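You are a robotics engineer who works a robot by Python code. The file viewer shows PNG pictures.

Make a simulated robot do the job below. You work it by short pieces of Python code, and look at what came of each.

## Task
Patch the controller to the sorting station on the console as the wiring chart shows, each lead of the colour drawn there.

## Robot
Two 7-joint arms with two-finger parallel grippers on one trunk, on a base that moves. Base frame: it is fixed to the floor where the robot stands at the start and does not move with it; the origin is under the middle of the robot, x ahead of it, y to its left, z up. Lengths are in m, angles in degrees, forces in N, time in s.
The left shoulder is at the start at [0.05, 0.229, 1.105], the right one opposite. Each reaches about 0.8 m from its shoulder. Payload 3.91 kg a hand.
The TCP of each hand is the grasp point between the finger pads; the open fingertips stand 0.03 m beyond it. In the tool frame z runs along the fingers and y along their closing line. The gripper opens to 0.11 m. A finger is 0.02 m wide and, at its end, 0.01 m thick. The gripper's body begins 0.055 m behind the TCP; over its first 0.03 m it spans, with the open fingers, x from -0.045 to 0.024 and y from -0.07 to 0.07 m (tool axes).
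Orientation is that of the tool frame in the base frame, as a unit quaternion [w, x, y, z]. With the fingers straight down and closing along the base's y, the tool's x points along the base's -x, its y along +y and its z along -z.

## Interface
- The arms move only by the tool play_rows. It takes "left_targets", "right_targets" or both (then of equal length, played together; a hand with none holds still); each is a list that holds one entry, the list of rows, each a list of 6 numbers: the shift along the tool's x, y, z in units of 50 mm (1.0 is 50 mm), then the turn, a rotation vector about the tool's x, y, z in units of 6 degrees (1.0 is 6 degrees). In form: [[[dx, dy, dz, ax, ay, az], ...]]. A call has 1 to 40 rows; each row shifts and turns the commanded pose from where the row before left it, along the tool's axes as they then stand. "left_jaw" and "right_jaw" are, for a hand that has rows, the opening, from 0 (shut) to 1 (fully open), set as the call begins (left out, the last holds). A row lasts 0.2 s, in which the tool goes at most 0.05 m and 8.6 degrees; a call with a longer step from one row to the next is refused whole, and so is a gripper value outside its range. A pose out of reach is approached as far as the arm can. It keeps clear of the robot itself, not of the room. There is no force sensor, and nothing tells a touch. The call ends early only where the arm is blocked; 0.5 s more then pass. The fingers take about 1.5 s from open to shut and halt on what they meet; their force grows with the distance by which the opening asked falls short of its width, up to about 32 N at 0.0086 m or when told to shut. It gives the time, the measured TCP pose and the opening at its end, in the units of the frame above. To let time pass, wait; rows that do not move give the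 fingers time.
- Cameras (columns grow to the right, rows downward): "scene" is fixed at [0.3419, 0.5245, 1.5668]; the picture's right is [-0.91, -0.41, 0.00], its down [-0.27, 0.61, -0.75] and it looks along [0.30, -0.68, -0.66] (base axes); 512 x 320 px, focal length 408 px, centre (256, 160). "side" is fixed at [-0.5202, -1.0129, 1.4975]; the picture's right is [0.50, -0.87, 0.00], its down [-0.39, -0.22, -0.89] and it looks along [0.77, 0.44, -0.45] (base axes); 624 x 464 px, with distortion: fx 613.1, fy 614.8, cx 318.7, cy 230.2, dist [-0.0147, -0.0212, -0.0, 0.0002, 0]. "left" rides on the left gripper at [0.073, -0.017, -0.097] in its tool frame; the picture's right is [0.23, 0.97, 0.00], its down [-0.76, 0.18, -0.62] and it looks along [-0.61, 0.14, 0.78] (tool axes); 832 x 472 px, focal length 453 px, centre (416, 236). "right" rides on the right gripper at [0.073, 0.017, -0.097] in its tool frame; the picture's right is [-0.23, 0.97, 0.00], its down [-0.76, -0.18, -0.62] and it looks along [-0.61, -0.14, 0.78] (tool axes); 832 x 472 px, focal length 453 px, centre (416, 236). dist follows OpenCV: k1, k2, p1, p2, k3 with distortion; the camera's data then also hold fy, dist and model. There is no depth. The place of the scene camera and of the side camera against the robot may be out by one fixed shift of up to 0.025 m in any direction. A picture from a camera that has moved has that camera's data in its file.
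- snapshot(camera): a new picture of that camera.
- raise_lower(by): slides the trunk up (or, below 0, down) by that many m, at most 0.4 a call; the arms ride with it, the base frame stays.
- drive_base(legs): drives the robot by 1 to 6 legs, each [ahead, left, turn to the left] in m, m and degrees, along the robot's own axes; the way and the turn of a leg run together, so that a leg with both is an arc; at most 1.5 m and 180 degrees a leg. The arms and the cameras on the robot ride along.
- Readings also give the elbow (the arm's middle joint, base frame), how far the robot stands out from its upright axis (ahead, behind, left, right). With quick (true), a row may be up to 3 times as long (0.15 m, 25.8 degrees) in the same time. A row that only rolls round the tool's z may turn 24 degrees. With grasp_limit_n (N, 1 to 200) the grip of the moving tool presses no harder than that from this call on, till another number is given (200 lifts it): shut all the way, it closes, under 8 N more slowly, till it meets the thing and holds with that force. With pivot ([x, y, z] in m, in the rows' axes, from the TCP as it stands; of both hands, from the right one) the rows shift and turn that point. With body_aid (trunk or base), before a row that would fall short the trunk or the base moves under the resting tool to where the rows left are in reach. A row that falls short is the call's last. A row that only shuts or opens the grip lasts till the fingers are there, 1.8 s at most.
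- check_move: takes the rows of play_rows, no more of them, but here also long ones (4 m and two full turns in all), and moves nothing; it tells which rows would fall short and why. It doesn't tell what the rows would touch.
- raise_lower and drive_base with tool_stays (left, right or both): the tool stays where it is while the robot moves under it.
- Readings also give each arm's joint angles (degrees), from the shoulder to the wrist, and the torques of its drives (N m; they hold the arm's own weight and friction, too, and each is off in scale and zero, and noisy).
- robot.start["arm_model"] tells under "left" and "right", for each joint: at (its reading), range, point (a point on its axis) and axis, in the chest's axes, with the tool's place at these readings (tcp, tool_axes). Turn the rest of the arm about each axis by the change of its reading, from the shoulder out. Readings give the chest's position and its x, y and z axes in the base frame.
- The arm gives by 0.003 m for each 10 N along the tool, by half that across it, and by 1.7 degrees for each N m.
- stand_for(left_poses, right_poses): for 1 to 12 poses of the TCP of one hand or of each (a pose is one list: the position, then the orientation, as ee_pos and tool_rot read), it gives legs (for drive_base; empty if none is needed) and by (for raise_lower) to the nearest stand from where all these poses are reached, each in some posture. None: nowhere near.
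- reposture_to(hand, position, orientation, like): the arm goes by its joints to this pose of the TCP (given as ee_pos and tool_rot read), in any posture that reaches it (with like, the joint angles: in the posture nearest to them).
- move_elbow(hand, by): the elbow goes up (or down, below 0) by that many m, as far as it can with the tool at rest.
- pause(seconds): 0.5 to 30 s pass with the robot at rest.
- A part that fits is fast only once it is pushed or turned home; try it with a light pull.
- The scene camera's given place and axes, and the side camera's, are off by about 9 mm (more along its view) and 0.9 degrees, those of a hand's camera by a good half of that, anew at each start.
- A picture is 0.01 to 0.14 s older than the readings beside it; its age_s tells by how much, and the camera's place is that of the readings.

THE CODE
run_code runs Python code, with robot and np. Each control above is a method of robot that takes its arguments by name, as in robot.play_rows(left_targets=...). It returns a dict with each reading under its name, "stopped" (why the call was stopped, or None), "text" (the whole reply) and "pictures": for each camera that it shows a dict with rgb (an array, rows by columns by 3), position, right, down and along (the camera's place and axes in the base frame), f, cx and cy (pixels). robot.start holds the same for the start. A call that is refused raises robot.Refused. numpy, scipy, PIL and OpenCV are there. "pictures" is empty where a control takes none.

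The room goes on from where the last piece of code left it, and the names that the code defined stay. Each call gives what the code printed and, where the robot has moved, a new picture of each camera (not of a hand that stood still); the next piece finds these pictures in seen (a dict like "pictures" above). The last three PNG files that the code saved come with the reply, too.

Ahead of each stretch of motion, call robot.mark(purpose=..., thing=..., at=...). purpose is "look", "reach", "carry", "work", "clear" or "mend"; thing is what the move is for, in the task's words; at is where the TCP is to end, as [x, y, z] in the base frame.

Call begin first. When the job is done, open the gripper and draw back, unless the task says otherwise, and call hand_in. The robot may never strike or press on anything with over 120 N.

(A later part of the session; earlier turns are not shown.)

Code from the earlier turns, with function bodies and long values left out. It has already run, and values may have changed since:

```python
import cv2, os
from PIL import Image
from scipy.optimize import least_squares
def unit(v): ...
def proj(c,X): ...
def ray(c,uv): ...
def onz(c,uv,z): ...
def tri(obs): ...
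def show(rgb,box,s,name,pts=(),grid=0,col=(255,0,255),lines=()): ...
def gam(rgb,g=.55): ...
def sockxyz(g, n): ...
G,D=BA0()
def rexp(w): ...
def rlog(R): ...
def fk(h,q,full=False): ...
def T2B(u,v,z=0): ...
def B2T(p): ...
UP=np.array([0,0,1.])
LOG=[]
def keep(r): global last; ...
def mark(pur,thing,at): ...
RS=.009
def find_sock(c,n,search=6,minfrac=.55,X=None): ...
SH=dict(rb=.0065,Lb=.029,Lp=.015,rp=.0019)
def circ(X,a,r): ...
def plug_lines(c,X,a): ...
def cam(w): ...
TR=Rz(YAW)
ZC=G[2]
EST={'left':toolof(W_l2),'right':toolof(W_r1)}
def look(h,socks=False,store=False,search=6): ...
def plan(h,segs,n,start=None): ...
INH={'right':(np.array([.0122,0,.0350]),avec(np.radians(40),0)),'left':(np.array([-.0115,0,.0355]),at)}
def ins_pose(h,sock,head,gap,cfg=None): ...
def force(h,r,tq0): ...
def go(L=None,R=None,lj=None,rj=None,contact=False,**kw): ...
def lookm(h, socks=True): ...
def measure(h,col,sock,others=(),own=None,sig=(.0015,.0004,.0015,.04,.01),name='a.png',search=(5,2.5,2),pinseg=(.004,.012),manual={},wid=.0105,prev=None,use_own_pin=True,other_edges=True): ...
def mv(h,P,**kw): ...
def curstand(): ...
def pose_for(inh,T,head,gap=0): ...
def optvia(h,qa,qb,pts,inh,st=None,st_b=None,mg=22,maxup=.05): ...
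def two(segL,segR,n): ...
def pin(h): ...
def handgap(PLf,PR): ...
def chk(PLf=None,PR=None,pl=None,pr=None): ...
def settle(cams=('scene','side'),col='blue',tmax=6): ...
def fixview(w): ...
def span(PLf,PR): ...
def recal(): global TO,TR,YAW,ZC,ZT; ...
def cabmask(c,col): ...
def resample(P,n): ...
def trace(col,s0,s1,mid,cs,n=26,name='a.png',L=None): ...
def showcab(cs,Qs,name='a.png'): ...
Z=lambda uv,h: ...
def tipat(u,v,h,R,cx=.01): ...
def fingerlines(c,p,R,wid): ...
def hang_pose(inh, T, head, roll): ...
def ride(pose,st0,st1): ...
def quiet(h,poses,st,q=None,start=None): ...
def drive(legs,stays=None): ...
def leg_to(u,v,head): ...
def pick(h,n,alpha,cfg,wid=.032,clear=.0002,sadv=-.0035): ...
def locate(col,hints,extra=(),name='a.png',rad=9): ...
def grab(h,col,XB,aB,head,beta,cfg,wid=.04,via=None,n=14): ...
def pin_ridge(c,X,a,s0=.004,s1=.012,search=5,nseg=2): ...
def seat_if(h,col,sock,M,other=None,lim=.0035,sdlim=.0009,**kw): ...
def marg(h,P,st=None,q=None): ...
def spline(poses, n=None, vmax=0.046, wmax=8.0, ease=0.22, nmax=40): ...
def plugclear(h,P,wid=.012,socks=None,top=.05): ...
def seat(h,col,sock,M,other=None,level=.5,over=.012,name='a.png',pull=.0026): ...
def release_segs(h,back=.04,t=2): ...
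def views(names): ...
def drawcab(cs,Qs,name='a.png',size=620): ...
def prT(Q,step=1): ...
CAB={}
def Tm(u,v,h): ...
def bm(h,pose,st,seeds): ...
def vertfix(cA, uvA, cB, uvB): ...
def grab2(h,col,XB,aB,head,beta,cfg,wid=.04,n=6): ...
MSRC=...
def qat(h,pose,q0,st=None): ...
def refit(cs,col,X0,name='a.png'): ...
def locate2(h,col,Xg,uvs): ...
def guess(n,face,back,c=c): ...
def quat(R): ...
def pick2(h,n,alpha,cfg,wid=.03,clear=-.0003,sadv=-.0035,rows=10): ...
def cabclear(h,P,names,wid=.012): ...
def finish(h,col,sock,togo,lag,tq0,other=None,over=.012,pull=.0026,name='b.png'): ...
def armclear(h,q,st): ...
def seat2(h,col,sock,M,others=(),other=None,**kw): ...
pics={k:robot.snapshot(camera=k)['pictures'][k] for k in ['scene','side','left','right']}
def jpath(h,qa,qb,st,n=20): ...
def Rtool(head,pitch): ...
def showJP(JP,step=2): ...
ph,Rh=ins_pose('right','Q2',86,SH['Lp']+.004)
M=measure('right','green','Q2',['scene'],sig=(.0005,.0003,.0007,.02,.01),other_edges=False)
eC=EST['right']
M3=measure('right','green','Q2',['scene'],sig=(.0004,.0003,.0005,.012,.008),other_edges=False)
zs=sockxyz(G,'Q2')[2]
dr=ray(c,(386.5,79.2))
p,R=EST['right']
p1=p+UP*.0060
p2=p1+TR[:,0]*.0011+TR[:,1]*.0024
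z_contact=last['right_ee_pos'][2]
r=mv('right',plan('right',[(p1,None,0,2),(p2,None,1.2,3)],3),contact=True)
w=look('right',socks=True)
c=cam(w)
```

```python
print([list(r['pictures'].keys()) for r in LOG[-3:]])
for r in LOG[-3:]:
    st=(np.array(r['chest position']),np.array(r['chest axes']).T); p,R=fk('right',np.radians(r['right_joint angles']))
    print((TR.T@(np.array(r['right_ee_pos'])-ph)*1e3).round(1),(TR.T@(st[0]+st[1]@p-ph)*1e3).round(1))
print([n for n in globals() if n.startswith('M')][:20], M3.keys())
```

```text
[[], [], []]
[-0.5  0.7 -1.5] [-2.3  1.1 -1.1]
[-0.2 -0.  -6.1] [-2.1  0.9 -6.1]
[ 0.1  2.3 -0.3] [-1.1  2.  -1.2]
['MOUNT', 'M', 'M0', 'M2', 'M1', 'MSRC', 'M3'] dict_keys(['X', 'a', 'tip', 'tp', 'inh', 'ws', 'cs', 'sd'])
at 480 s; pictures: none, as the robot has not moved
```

```python
def relpose(c0,rgb1,show_=False):
    g0=cv2.cvtColor(c0['rgb'],cv2.COLOR_RGB2GRAY); g1=cv2.cvtColor(rgb1,cv2.COLOR_RGB2GRAY)
    g1=np.clip(g1*(g0[:200].mean()/g1[:200].mean()),0,255).astype(np.uint8)
    pts=cv2.goodFeaturesToTrack(g0,500,.01,5).reshape(-1,2); X=[];U=[]
    nch=TR@np.array([-.917,0,.399]); pch=T2B(.143,0,.8)
    for q in pts:
        d=ray(c0,q+.5); P_=None
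        if d[2]<-.1:
            Y=onz(c0,q+.5,ZC); T=B2T(Y)
            if abs(T[0])<.1 and -.24<T[1]<-.0: P_=Y
        if P_ is None and d@nch<-.1:
            Y=c0['t']+d*((pch-c0['t'])@nch)/(d@nch); T=B2T(Y)
            if -.46<T[1]<-.05 and .82<T[2]<1.07: P_=Y
        if P_ is not None: X.append(P_); U.append(q)
    X=np.array(X); U=np.array(U,np.float32)
    V,s,e=cv2.calcOpticalFlowPyrLK(g0,g1,U,None,winSize=(17,17),maxLevel=3); B,s2,_=cv2.calcOpticalFlowPyrLK(g1,g0,V,None,winSize=(17,17),maxLevel=3)
    ok=(s.ravel()==1)&(np.linalg.norm(B-U,axis=1)<.3)&(np.linalg.norm(V-U,axis=1)>1.5); X,U,V=X[ok],U[ok],V[ok]
    def cc(d): return dict(c0,t=c0['t']+d[:3],R=rexp(d[3:])@c0['R'])
    f=lambda d:(proj(cc(d),X)-V-.5).ravel()
    o=least_squares(f,np.zeros(6),loss='soft_l1',f_scale=1.,x_scale=.001); o=least_squares(f,o.x,loss='cauchy',f_scale=.25,x_scale=.001)
    inl_=np.linalg.norm(f(o.x).reshape(-1,2),axis=1)<.6; print('features',len(X),'inliers',inl_.sum())
    if show_: show(c0['rgb'],(0,0,832,472),2,'a.png',pts=U[inl_]+.5)
    return cc(o.x)
c0=M3['cs'][0]; c1=relpose(c0,w['c']['rgb'],True)
zs=sockxyz(G,'Q2')[2]; tip0=onz(c0,(386.5,79.3),zs); H=onz(c0,(385,85.2),zs)
tc=(tip0-c0['t'])@c0['R']; tip1=c1['t']+c1['R']@tc
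print('tip0-hole',(TR.T@(tip0-H)*1e3).round(2),'tip1-hole',(TR.T@(tip1-H)*1e3).round(2),'hole now at',proj(c1,H),'turn',np.degrees(rlog(c1['R']@c0['R'].T)).round(2))
ch=relpose(c0,M['cs'][0]['rgb']); print('hover tip-hole',(TR.T@(ch['t']+ch['R']@tc-H)*1e3).round(2))
```

```text
features 136 inliers 121
tip0-hole [-1.3  -2.68  0.  ] tip1-hole [-0.93 -1.34  4.6 ] hole now at [383.0905  69.3733] turn [-0.25  0.13  0.03]
features 148 inliers 134
hover tip-hole [-1.16 -2.33  4.98]
at 480 s; pictures: a.png
```

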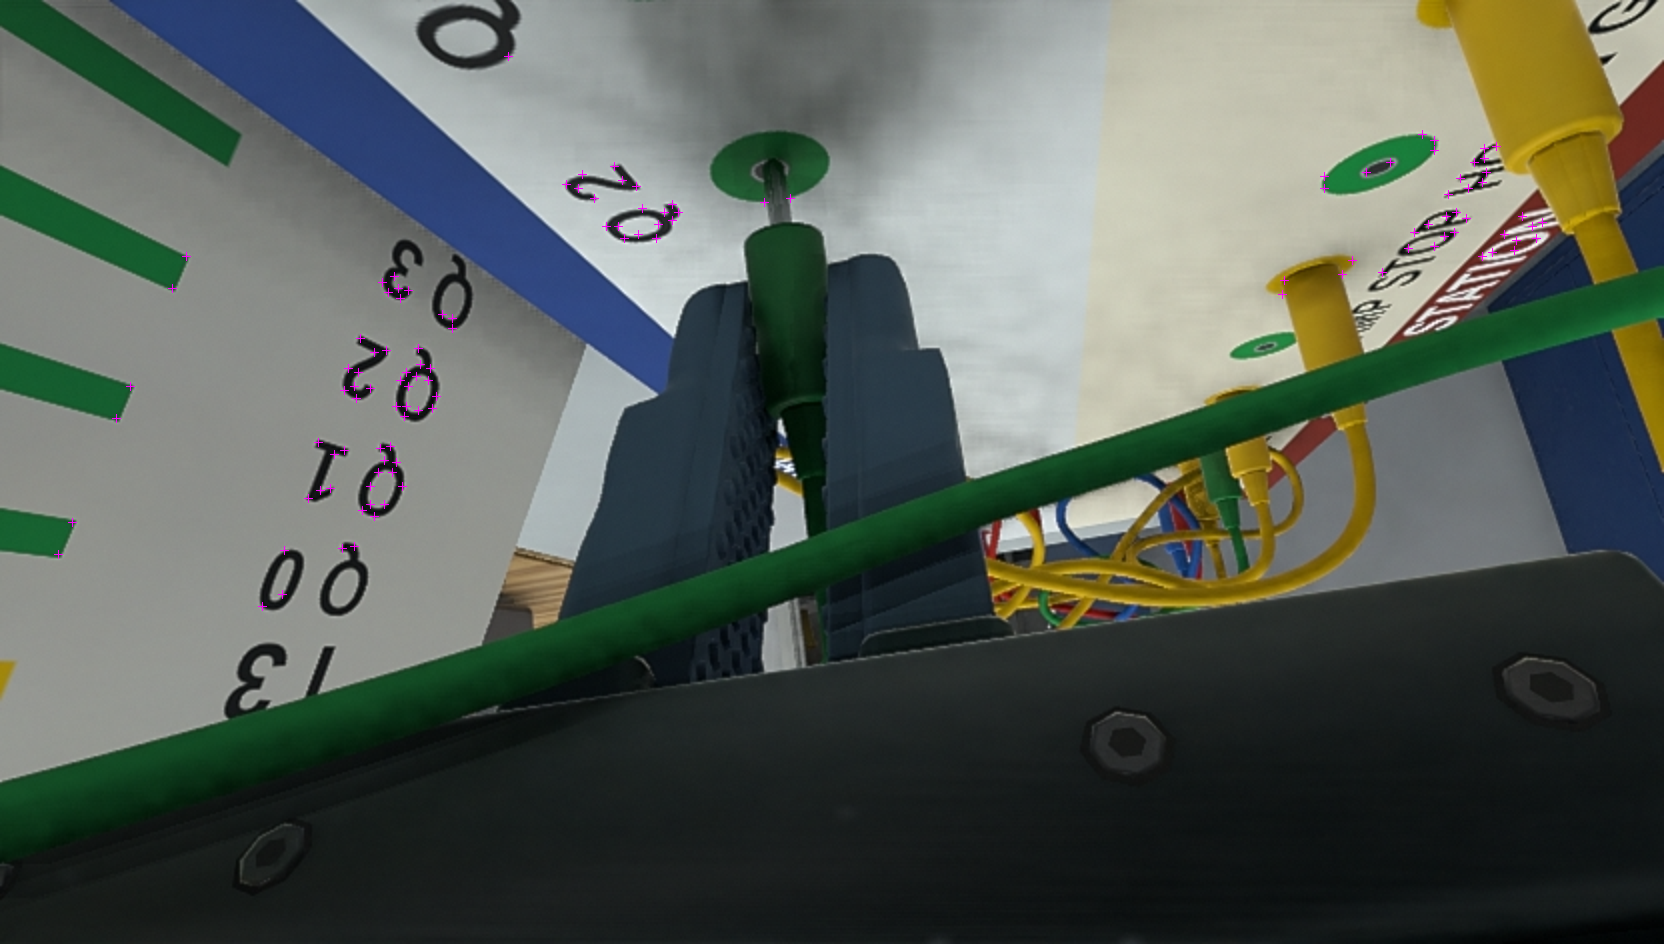

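```python
p,R=EST['right']; X,a=INH['right']; tipnow=sockxyz(G,'Q2')+TR@np.array([-.0009,-.0014,.0046])
M4=dict(tp=(tipnow-R@(X+a*SH['Lp']),R),inh=(X,a)); print((TR.T@(M4['tp'][0]-p)*1e3).round(1))
ok=seat('right','green','Q2',M4,None,level=0,name='b.png'); print(ok)
```

```text
[-2.  -3.8  3.6]
right t 480.7 off mm [1.3 2.4 4.1] deg [ 0.07  0.03 -0.32] w 0.0101 q [78.7, 33.0, -80.7, 64.9, -72.2, 62.5, 130.0] chest z 1.1065
 in the mouth: lag mm 5.0 force [ 1.7  0.6 -8.4]
NOT IN
False
at 481 s; pictures: scene, right, side
```

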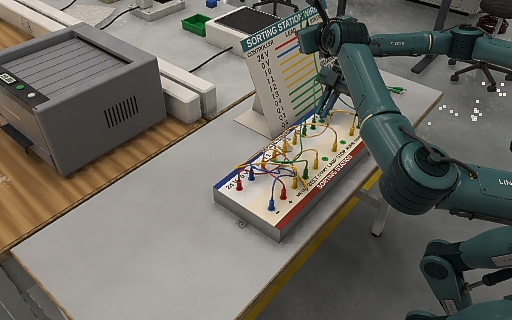

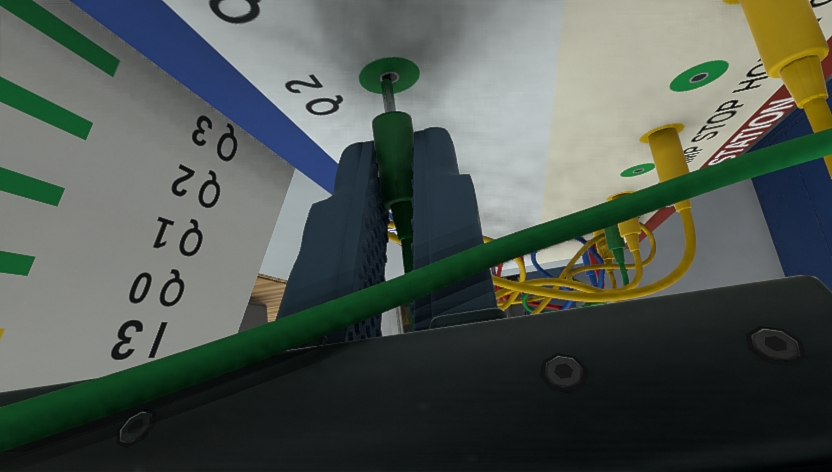

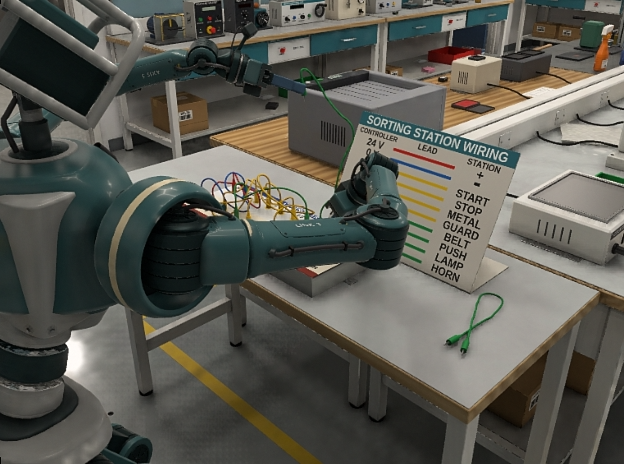

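```python
w2=look('right'); show(gam(w2['c']['rgb'],.7),(350,45,430,115),12,'b.png',grid=10)
c2=relpose(c0,w2['c']['rgb']); print('tip-hole',(TR.T@(c2['t']+c2['R']@tc-H)*1e3).round(2),proj(c2,H))
print(last['right_joint torques'])
```

```text
features 192 inliers 168
tip-hole [ 0.94 -0.04  0.27] [389.442   77.7801]
[11.42, 0.32, 3.31, 0.27, -0.11, -0.23, -0.06]
at 481 s; pictures: b.png
```

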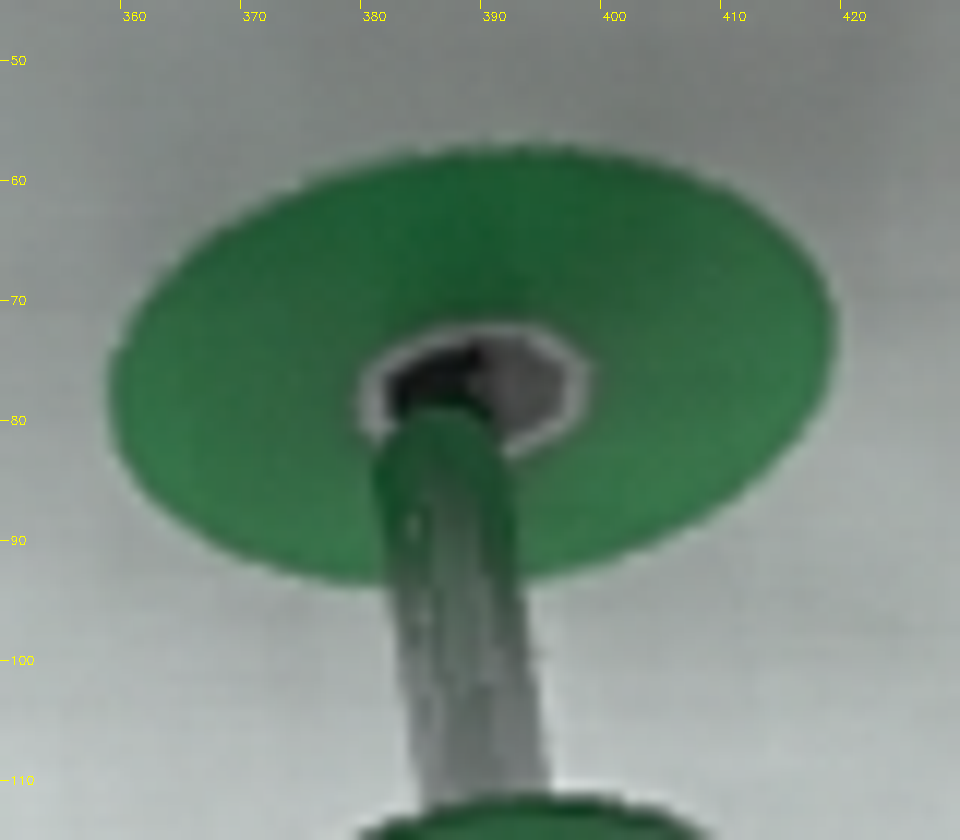

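```python
tq0=np.array(LOG[-2]['right_joint torques']); zc=last['right_ee_pos'][2]
p,R=EST['right']; sh=TR@np.array([-.0011,-.0008,0])
mark('mend','green plug into Q2',p+sh)
P=plan('right',[(p+UP*.0042,None,0,2),(p+UP*.0042+sh,None,.8,3),(p+sh,None,3,5)],5)
r=mv('right',P,contact=True); print('sank',round((zc-r['right_ee_pos'][2])*1e3,1),'force',force('right',r,tq0))
w2=look('right'); show(gam(w2['c']['rgb'],.7),(350,45,430,115),12,'b.png',grid=10)
c2=relpose(c0,w2['c']['rgb']); print('tip-hole',(TR.T@(c2['t']+c2['R']@tc-H)*1e3).round(2),proj(c2,H))
```

```text
right t 481.9 off mm [1.7 1.3 0.4] deg [-0.13  0.2  -0.46] w 0.0102 q [78.5, 33.3, -80.9, 65.5, -72.5, 62.3, 130.3] chest z 1.1064
sank 3.7 force [-2.   0.8 -3.3]
features 214 inliers 193
tip-hole [-0.43 -1.32 -2.99] [387.6131  90.7573]
at 482 s; pictures: scene, right, side, b.png
```

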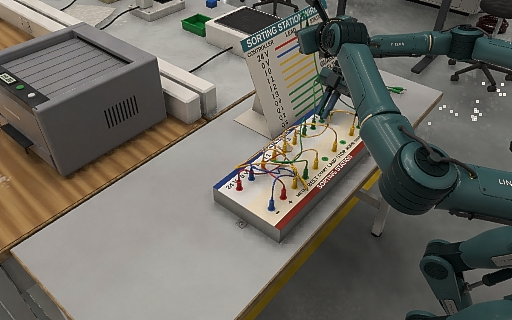

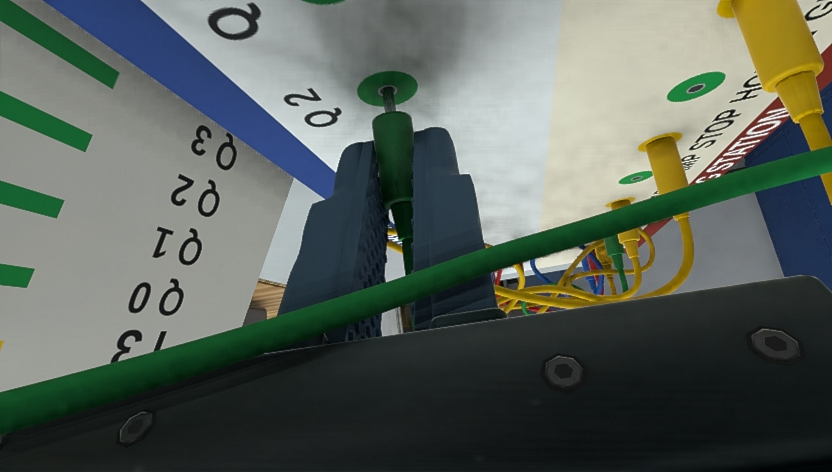

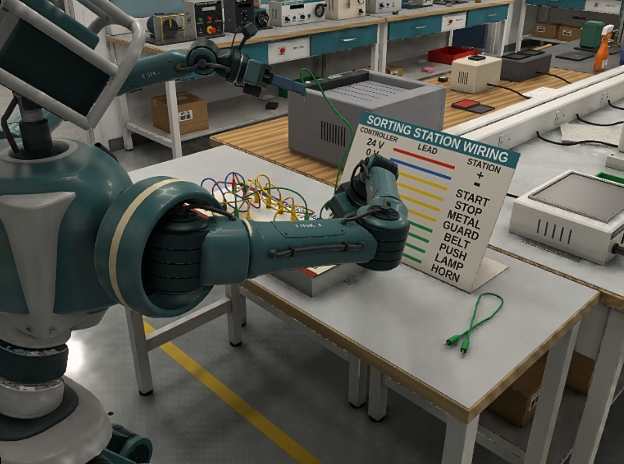

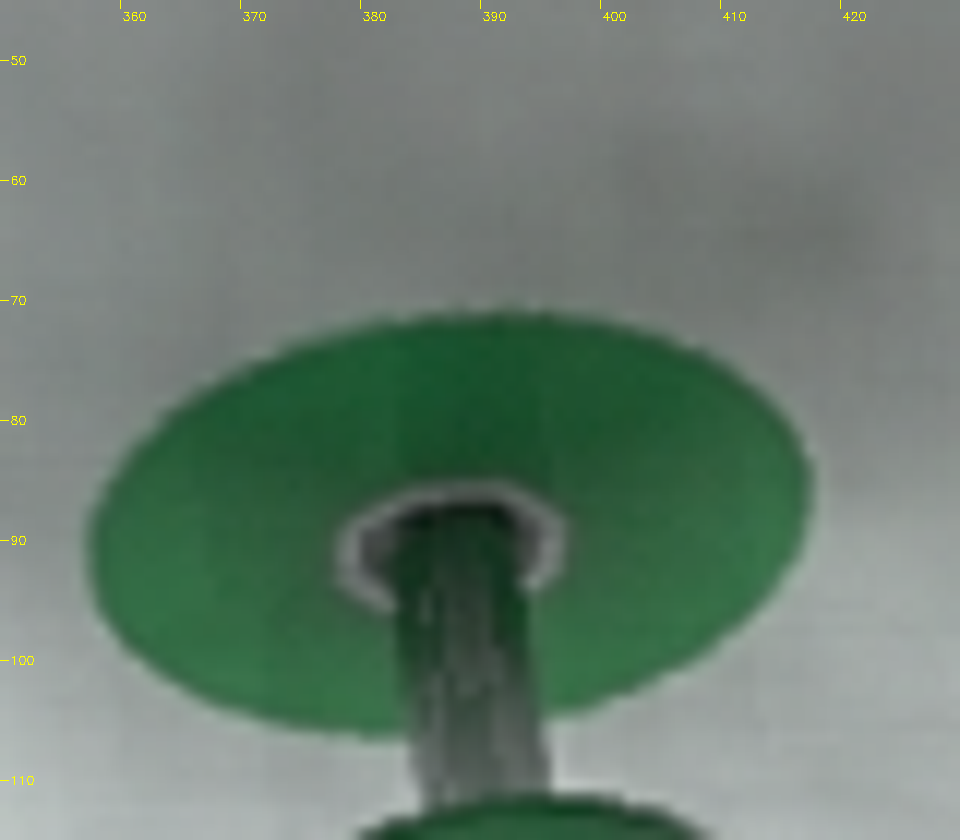

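```python
mark('work','green plug into Q2',EST['right'][0]-UP*.0098)
ok=finish('right','green','Q2',.0108,.0013,tq0,name='b.png'); print(ok)
```

```text
right t 483.2 off mm [ 1.7  1.3 11.5] deg [ 0.55 -0.26 -0.22] w 0.0102 q [77.1, 33.1, -80.6, 64.6, -72.1, 61.2, 128.6] chest z 1.1063
 pressed: left to go mm 0.4 force [  2.9   3.7 -21.4]
   right sees ['LAMP', 'HORN'] mean shift px [-1.6 -1.5]
right Q2 gap mm 0.24 lateral [0.84 0.39] by ['LAMP', 'HORN'] cost 8.5
right t 484.1 off mm [ 2.1  1.7 -2.3] deg [-0.03  0.31 -0.07] w 0.0101 q [77.6, 33.0, -80.9, 64.7, -72.4, 61.9, 129.4] chest z 1.1074
 pulled to 2.0 : rise mm 0.2 force [1.6 1.9 0. ]
   right sees ['LAMP', 'HORN'] mean shift px [-2.  -1.2]
right Q2 gap mm 0.23 lateral [0.89 0.49] by ['LAMP', 'HORN'] cost 11.0
True
at 484 s; pictures: scene, right, side, b.png
```

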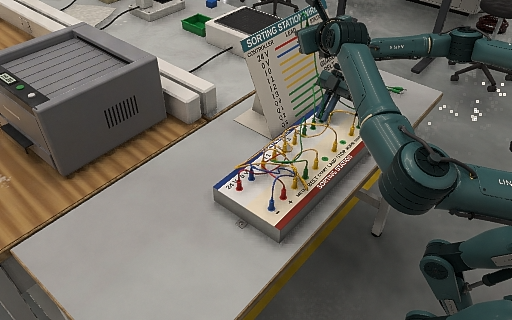

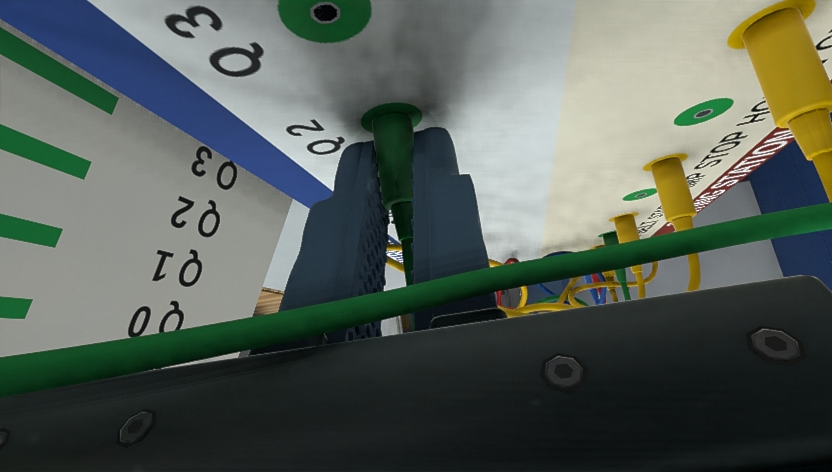

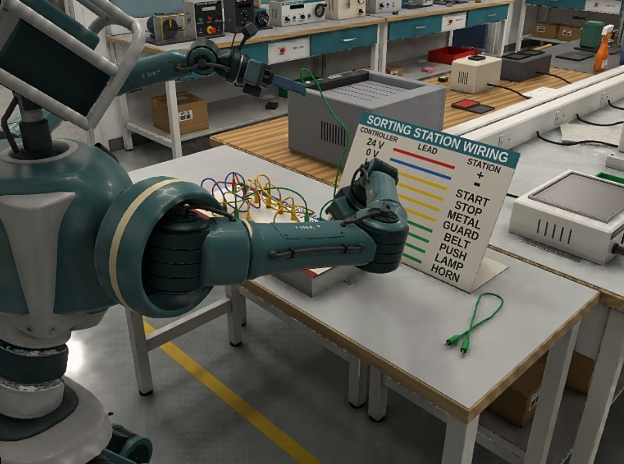

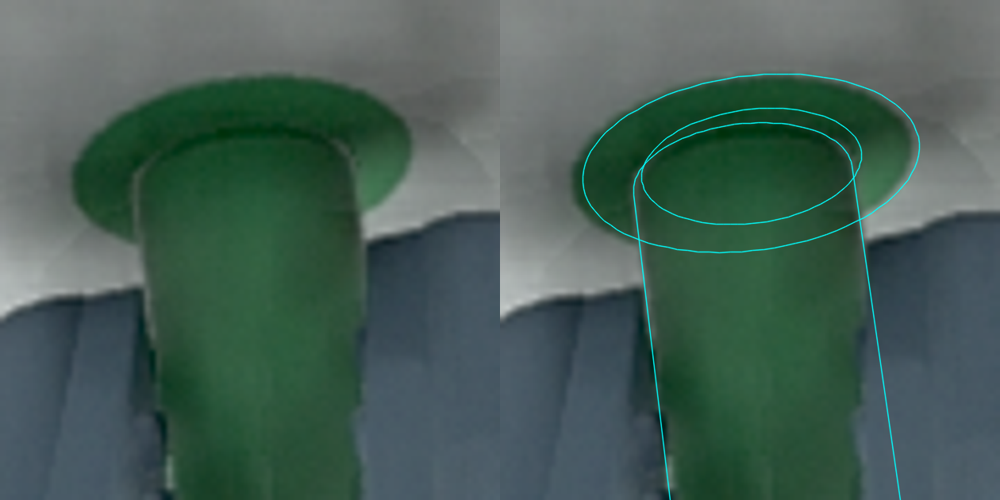

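```python
w=lookm('right'); c=cam(w); g=gam(c['rgb'],.6); ims=[]
for s in['Q2','GUARD','STOP']:
    S_=sockxyz(G,s); f_=find_sock(c,s,6,minfrac=.2); uv=proj(c,S_); print(s,uv,f_)
    half=int(.014*c['f']/np.linalg.norm(S_-c['t'])); b=(uv[0]-half,uv[1]-half*.7,uv[0]+half,uv[1]+half*1.3)
    ims.append(cv2.resize(show(g,b,8,None,lines=[proj(c,np.vstack([q,q[:1]])) for q in(circ(S_,UP,RS),circ(S_,UP,SH['rb']))],col=(0,255,255)),(560,560)))
Image.fromarray(np.hstack(ims)).save('a.png')
for k in['y0','y1','y3']: print(k); prT(CAB[k],2)
for hd_ in(-26,-30,-34):
    print(hd_,quiet('left',[pose_for(INH['left'],T2B(-.05,.0,1.0),hd_),pose_for(INH['left'],'LAMP',hd_,.018),pose_for(INH['left'],'LAMP',hd_,-.01)],curstand()))
```

```text
right sees ['LAMP', 'HORN'] mean shift px [-2.  -1.2]
Q2 [393.3265 121.4527] None
GUARD [772.4553  26.7996] (array([769.655 ,  25.0383]), np.float64(0.008925551562658358), np.float64(0.5833333333333334))
STOP [666.5426 163.9197] (array([665.0509, 162.6674]), np.float64(0.008885841604786488), np.float64(0.75))
y0
[(50, 115, 37), (30, 98, 50), (7, 82, 48), (-20, 83, 36), (-43, 87, 19), (-66, 95, 1), (-87, 109, 7), (-74, 115, 28), (-47, 105, 31), (-22, 89, 33), (-13, 66, 48), (-25, 40, 57), (-46, 22, 51)]
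y1
[(50, 69, 37), (29, 66, 49), (23, 41, 34), (30, 13, 27), (49, -7, 15), (73, -21, 5), (87, -45, 5), (76, -66, 24), (56, -77, 43), (32, -79, 59), (4, -74, 70), (-25, -72, 71), (-46, -70, 52)]
y3
[(50, -23, 37), (27, -12, 50), (-2, -18, 54), (-24, -30, 69), (-34, -39, 96), (-37, -40, 125), (-54, -41, 148), (-79, -56, 145), (-85, -81, 132), (-78, -106, 115), (-66, -128, 98), (-55, -149, 80), (-50, -160, 52)]
-26 [([87, 48, -85, 117, -132, 44, 49], 0.0, 27), ([54, 40, -70, 112, -154, 43, 43], 0.0, 10), ([36, 34, -53, 110, -154, 45, 26], 0.0, 10)]
-30 [([88, 49, -86, 116, -126, 39, 41], 0.0, 28), ([54, 42, -70, 111, -148, 39, 36], 0.0, 16), ([38, 36, -54, 109, -147, 42, 21], 0.0, 17)]
-34 [([88, 50, -86, 114, -118, 35, 32], 0.0, 30), ([57, 43, -72, 109, -140, 34, 30], 0.0, 24), ([42, 38, -58, 107, -139, 37, 16], 0.0, 24)]
at 484 s; pictures: a.png
```

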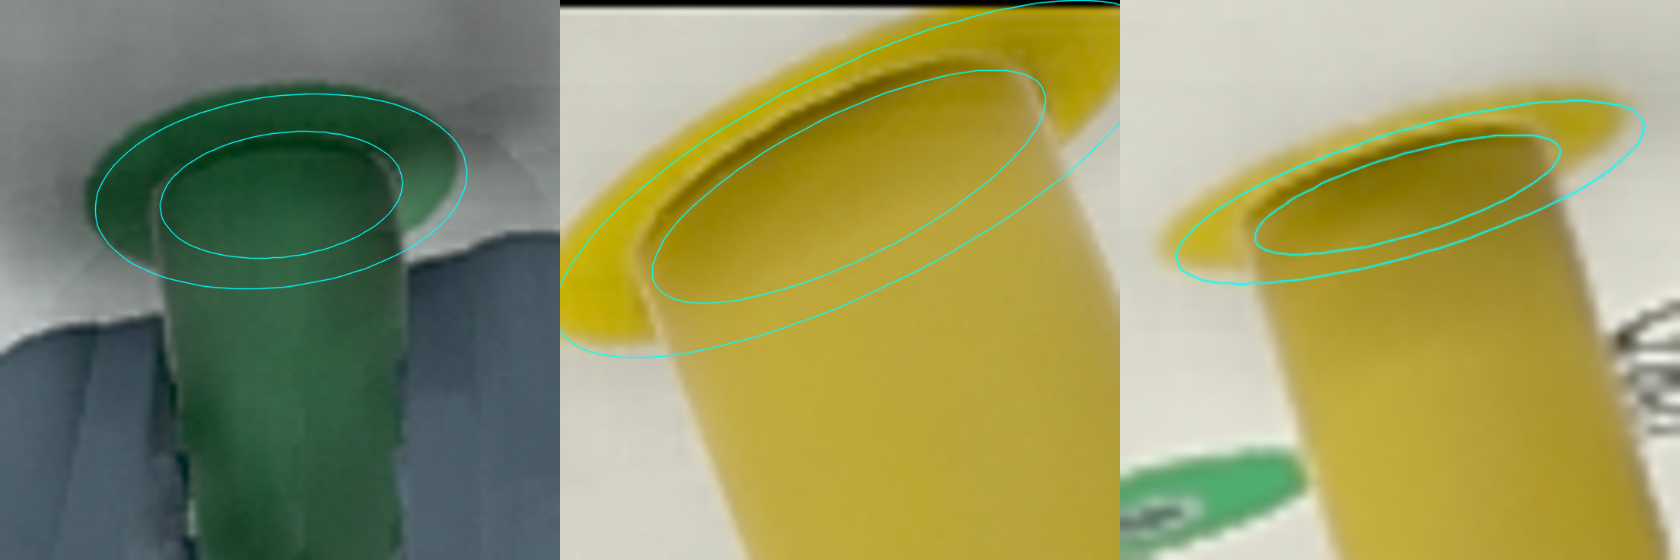

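```python
c3=relpose(c2,w['c']['rgb']); print('tip-hole',(TR.T@(c3['t']+c3['R']@tc-H)*1e3).round(2),proj(c3,H),'turn',np.degrees(rlog(c3['R']@c0['R'].T)).round(2))
g0=gam(c0['rgb'],.6); b=(350,60,470,220)
Image.fromarray(np.hstack([show(g0,b,6,None,grid=10),show(g,b,6,None,grid=10)])).save('a.png')
for r in LOG[-7:]: print(r['clock'],(TR.T@(np.array(r['right_ee_pos'])-ph)*1e3).round(1),r['right_joint torques'])
```

```text
features 107 inliers 67
tip-hole [  0.55  -0.49 -15.46] [395.5348 125.6003] turn [-0.74  0.92  0.19]
477.3 [-0.5  0.7 -1.5] [16.46, 1.14, 5.92, 1.3, 0.41, -0.32, 0.0]
478.6 [-0.2 -0.  -6.1] [14.13, 0.98, 3.92, 0.7, -0.11, 0.22, 0.0]
479.6 [ 0.1  2.3 -0.3] [16.33, 0.31, 5.66, 1.01, 0.34, -0.46, 0.04]
480.7 [ 0.7  2.6 -4.9] [11.42, 0.32, 3.31, 0.27, -0.11, -0.23, -0.06]
481.9 [ 0.2  0.9 -8.6] [13.63, 0.0, 4.59, 1.62, 0.43, -0.19, 0.06]
483.2 [  0.2   0.9 -19. ] [4.34, -0.96, -1.36, 0.61, -1.2, -0.14, -0.02]
484.1 [  0.5   1.4 -18.8] [16.85, -0.76, 5.77, 1.48, 0.33, -0.92, 0.03]
at 484 s; pictures: a.png
```

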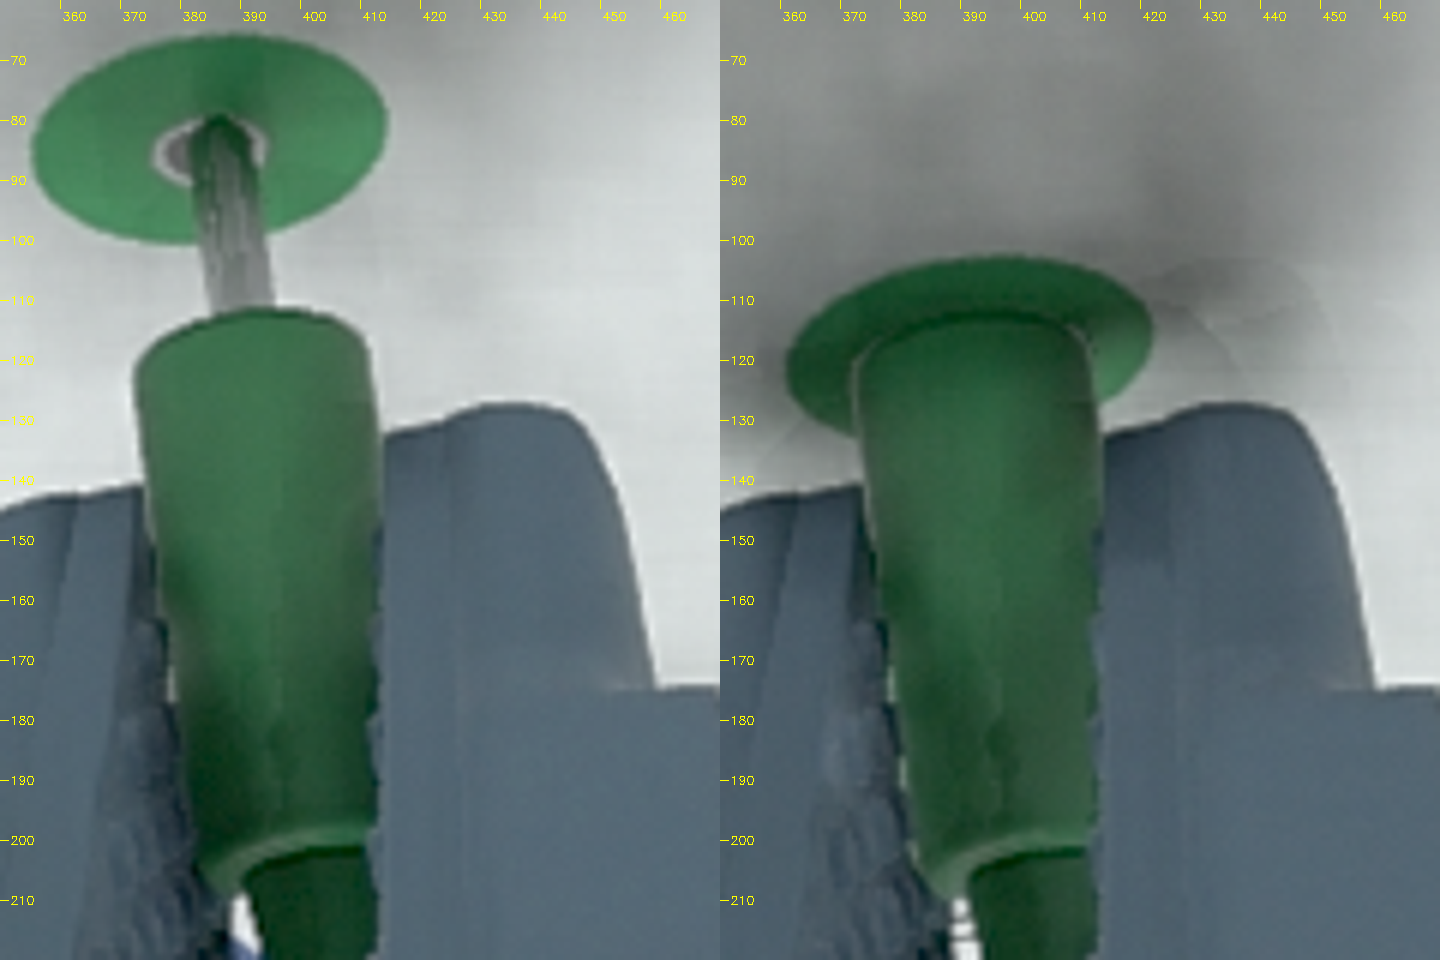

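```python
cq=cs_old=None
wq=dict(k='right',c=None)
im1=show(gam(pics['right']['rgb'],.55),(372,150,420,190),15,None,grid=5)
im2=show(gam(c['rgb'],.55),(356,95,428,155),10,None,grid=5)
Image.fromarray(np.hstack([im1,im2])).save('a.png')
S_=sockxyz(G,'Q2'); d=S_-c['t']; print('Q2 dist',np.linalg.norm(d),'elev',np.degrees(np.arcsin(-unit(d)[2])))
cam0=np.array(pics['right']['position']); d=sockxyz(G,'Q1')-cam0; print('Q1 dist',np.linalg.norm(d),'elev',np.degrees(np.arcsin(-unit(d)[2])))
```

```text
Q2 dist 0.13734311351927142 elev 29.46720957142478
Q1 dist 0.30227191535612125 elev 20.287960823897333
at 484 s; pictures: a.png
```

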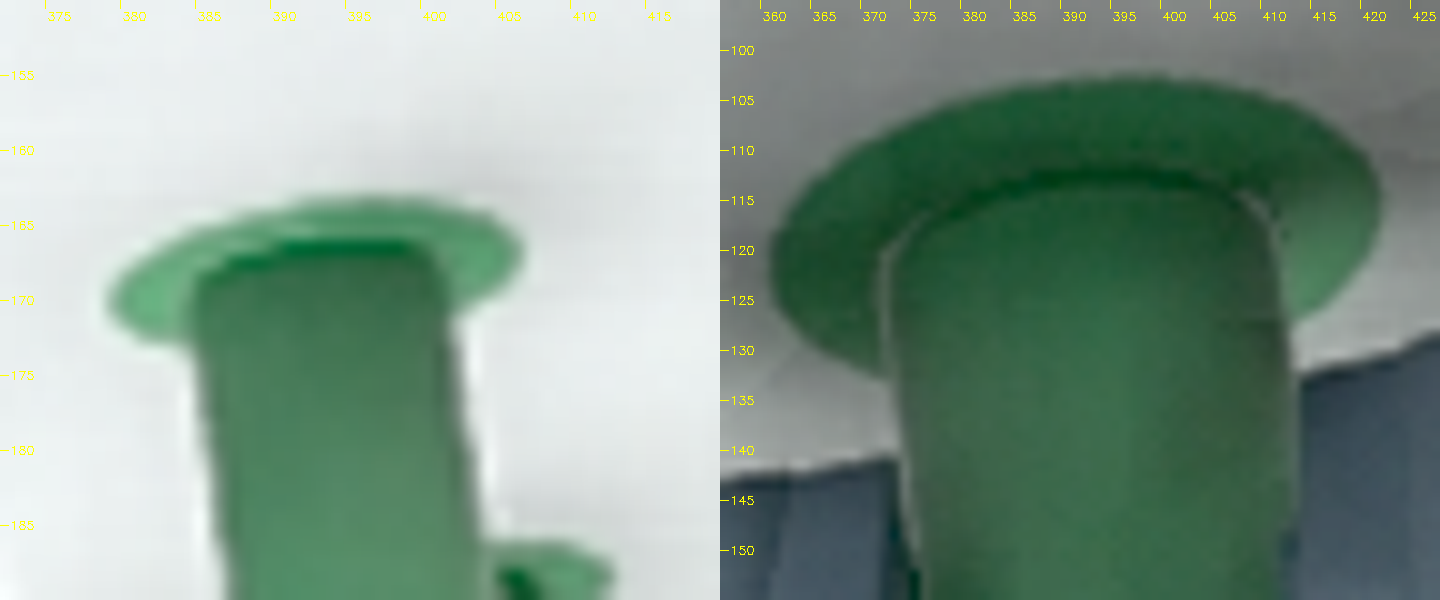

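```python
inh=INH['left']; HD=-32
hov=ins_pose('left','LAMP',HD,SH['Lp']+.0045)
poses=[EST['left'],hang_pose(inh,T2B(-.02,.02,1.08),HD,8),pose_for(inh,T2B(-.062,.008,.985),HD),pose_for(inh,T2B(-.054,-.016,.915),HD),hov]
P=spline(poses,n=22); print(len(P)-1,marg('left',P)); print(span(P,[EST['right']]*len(P)))
print(plugclear('left',P),cabclear('left',P,['y0','y1','y3']))
tips=np.array([p+R@pin('left') for p,R in P]); 
for k in['y0','y1','y3']: print(k,np.linalg.norm(tips[:,None]-resample(list(CAB[k]),80)[None],axis=2).min().round(3))
chk(P,None,pl=pin('left'))
```

```text
22 (0.0, [52, 57, 46, 37, 29, 27, 24, 19], [57, 43, -72, 110, -144, 36, 34])
[0.32 0.32 0.32 0.32 0.31 0.29 0.26 0.24 0.21 0.19 0.17 0.17]
{'START': 10.1, 'STOP': 23.1} {'y0': (15, 20), 'y1': (29, 22), 'y3': (23, 19)}
y0 0.038
y1 0.05
y3 0.036
left 22 rows {('pin', 'console'): (4.5, 22)}
hands apart 0.129
every row is in reach
at 484 s; pictures: scene, side
```

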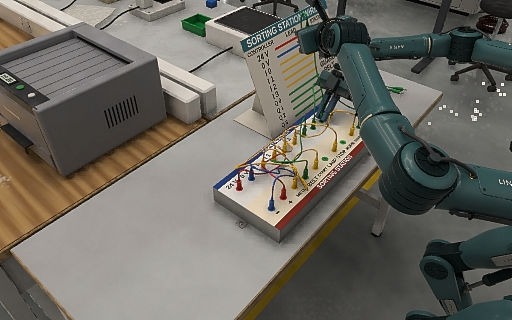

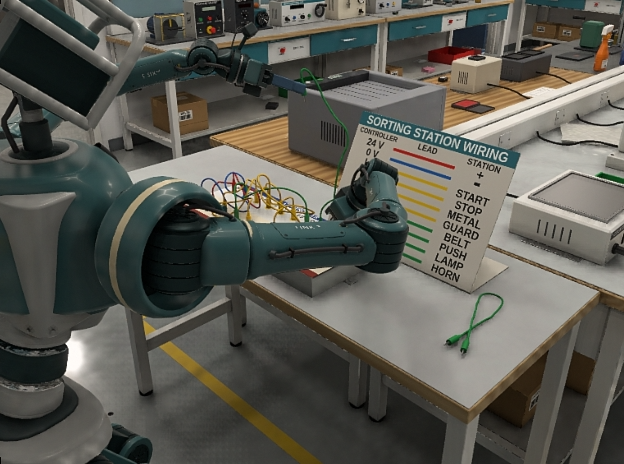

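```python
mark('carry','green plug to LAMP',hov[0]); r=go(L=P)
M=measure('left','green','LAMP',['right','scene'],sig=(.0007,.0003,.001,.02,.01))
```

```text
left t 489.0 off mm [ 0.1 -0.2  0.5] deg [ 0.1   0.07 -0.03] w 0.0104 q [71.4, 44.1, -90.3, 110.2, -151.0, 30.1, 51.2] chest z 1.1074
   left sees ['HORN'] mean shift px [-2.9 -0.1]
   right sees ['LAMP', 'HORN'] mean shift px [7.5 1. ]
   scene sees ['HORN'] mean shift px [ 0.  -0.1]
left LAMP tip-socket (u,v,z) mm [-1.8  -0.37  5.53] sd [0.28 0.47 0.17] tilt(T) deg [-0.3  0.4]
   in hand [-11.37  -0.37  34.32] [-62.2  -0.3] tool off [-1.3 -0.2  0.8] edges [25, 45, 5] pins [[], [(115, 1.16, -1.22), (101, 1.17, -1.28)], []]
at 489 s; pictures: scene, left, side, a.png
```

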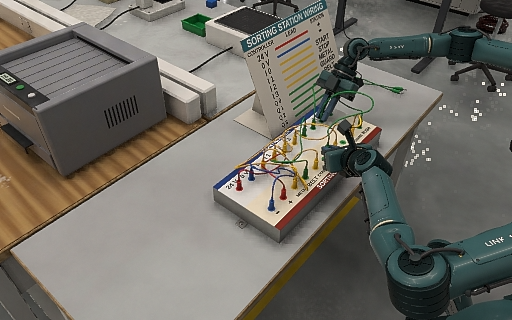

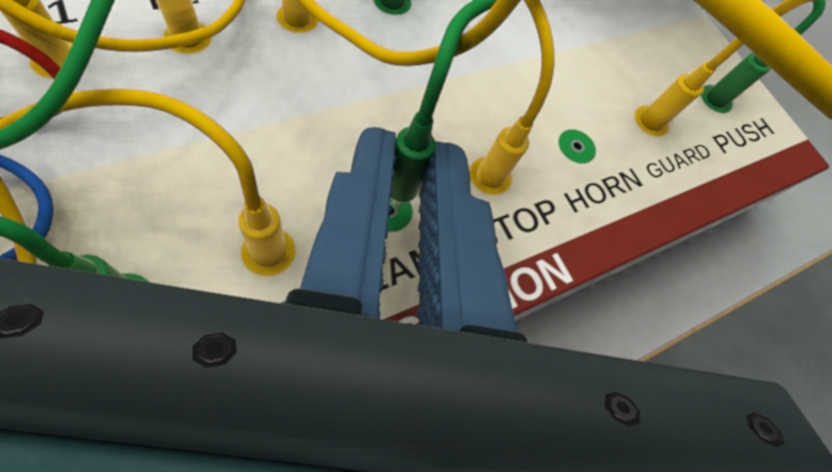

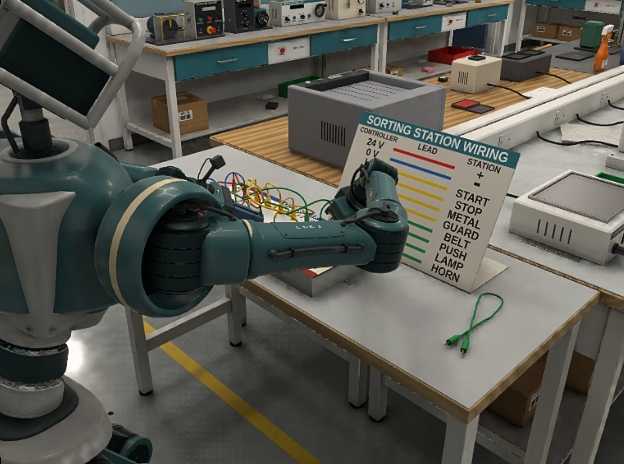

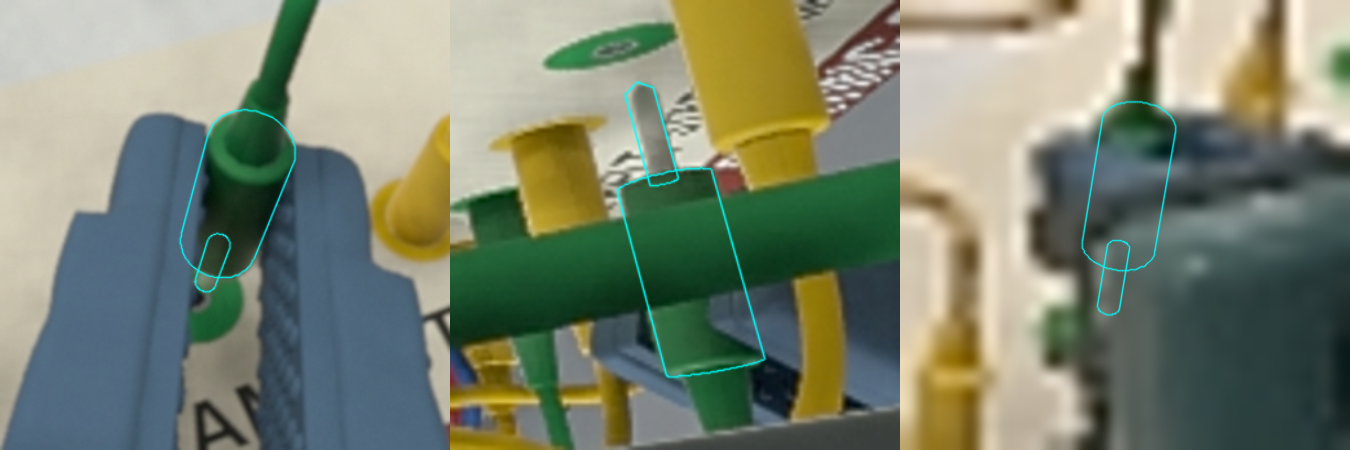

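```python
cl=M['cs'][0]; cr=M['cs'][1]; S_=sockxyz(G,'LAMP'); print(proj(cl,S_),proj(cl,M['tip']),proj(cr,S_),proj(cr,M['tip']))
L=[proj(cl,np.vstack([q,q[:1]])) for q in(circ(S_,UP,RS),circ(S_,UP,.0028))]
a_=show(gam(cl['rgb'],.6),(375,180,425,240),12,None,grid=5); b_=show(gam(cl['rgb'],.6),(375,180,425,240),12,None,lines=L+plug_lines(cl,M['X'],M['a']),col=(0,255,255))
L=[proj(cr,np.vstack([q,q[:1]])) for q in(circ(S_,UP,RS),circ(S_,UP,.0028))]
c_=show(gam(cr['rgb'],.8),(618,180,668,240),12,None,grid=5,lines=L,col=(0,255,255))
Image.fromarray(np.hstack([a_,b_,c_])).save('a.png'); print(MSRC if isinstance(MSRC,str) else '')
```

```text
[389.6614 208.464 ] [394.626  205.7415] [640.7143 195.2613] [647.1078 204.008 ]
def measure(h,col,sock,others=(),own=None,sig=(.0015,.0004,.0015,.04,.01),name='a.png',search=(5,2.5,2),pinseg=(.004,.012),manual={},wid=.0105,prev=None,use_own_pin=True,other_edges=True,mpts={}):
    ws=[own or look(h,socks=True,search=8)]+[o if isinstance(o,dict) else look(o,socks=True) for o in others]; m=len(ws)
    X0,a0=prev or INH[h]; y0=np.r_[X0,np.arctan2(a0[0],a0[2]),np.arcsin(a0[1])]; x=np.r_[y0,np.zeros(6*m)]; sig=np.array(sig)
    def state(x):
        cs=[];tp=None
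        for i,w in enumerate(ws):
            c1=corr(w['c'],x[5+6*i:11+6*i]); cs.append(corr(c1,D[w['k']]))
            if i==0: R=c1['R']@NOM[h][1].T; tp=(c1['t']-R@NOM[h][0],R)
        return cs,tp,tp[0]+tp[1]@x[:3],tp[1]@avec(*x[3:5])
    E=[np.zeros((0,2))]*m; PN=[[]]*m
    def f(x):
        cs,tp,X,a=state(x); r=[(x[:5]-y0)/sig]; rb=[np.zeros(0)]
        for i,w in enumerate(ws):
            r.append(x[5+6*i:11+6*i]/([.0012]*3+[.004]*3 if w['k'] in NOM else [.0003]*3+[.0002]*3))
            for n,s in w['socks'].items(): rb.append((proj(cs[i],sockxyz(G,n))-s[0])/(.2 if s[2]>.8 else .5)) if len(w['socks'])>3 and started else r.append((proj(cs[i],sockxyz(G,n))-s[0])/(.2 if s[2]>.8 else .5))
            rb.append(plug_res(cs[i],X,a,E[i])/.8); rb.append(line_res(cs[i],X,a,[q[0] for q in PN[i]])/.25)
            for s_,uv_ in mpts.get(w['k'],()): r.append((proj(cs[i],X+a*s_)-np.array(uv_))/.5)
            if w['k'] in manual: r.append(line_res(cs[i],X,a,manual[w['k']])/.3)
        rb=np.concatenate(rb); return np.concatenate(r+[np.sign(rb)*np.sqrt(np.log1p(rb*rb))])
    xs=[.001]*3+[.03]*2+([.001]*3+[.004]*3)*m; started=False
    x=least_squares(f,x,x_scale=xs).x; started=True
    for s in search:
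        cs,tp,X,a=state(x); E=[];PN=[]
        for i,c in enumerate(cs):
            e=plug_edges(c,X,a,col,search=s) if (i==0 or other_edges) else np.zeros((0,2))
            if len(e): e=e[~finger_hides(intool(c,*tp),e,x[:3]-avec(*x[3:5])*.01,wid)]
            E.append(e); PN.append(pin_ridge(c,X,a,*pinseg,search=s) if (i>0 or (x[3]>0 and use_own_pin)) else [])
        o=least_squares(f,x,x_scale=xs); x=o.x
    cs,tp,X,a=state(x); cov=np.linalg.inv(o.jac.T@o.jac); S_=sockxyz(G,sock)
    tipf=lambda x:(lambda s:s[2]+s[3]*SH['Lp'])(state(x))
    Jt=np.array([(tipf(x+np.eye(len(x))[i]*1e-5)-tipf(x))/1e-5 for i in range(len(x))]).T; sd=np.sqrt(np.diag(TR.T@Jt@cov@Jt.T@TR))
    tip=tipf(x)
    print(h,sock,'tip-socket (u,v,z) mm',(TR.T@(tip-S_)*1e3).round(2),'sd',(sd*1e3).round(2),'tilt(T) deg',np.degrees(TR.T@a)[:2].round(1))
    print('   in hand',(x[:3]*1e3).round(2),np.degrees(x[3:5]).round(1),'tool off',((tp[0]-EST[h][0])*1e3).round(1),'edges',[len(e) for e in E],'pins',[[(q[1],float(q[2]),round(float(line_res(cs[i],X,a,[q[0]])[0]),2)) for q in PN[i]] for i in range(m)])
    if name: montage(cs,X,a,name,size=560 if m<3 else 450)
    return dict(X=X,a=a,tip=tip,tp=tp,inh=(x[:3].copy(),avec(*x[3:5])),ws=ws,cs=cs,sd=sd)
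at 489 s; pictures: a.png
```

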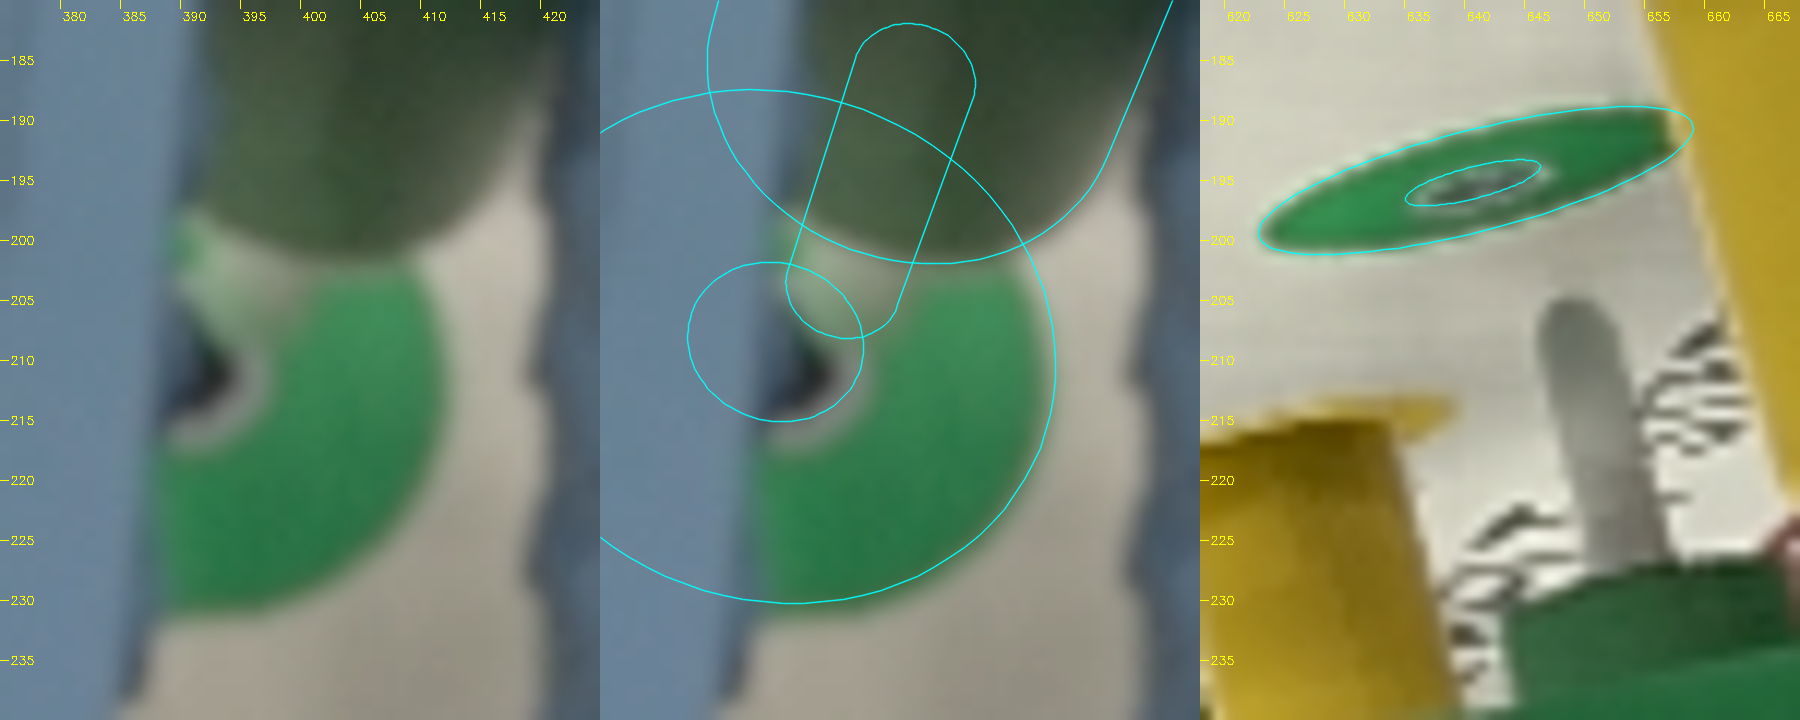

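```python
def tipfrom(obs,sock):
    # obs: (camera, hole px, px of the centre of the pin's round end)
    S_=sockxyz(G,sock); X,e=tri([(c,np.array(t)-(np.array(h)-proj(c,S_))) for c,h,t in obs]); X=X-UP*.00175
    print('tip-socket',(TR.T@(X-S_)*1e3).round(2),np.round(e,1).tolist()); return X
for tl in[(395.8,204.3),(396.2,203.5),(395.5,205)]:
    tp_=tipfrom([(cl,(389.2,210.0),tl),(cr,(641.2,195.6),(649.4,208.2))],'LAMP')
wl=M['ws'][0]; wl['socks']['LAMP']=(np.array([389.2,210.0]),RS,.9)
M=measure('left','green','LAMP',[M['ws'][1]],own=wl,sig=(.0007,.0003,.001,.02,.01),other_edges=False)
```

```text
tip-socket [-1.96 -0.64  6.14] [[0.2, 0.2], [-0.2, 0.1]]
tip-socket [-1.82 -0.9   6.23] [[0.3, 0.4], [-0.3, 0.2]]
tip-socket [-2.09 -0.43  6.07] [[0.1, 0.1], [-0.1, 0.0]]
left LAMP tip-socket (u,v,z) mm [-0.63 -1.02  4.82] sd [0.35 0.37 0.82] tilt(T) deg [0.6 0.3]
   in hand [-11.34  -0.49  34.52] [-61.5  -0.6] tool off [-0.7 -0.9  0.2] edges [23, 0] pins [[], [(62, 1.17, -2.66), (90, 1.04, -2.9)]]
at 489 s; pictures: a.png
```

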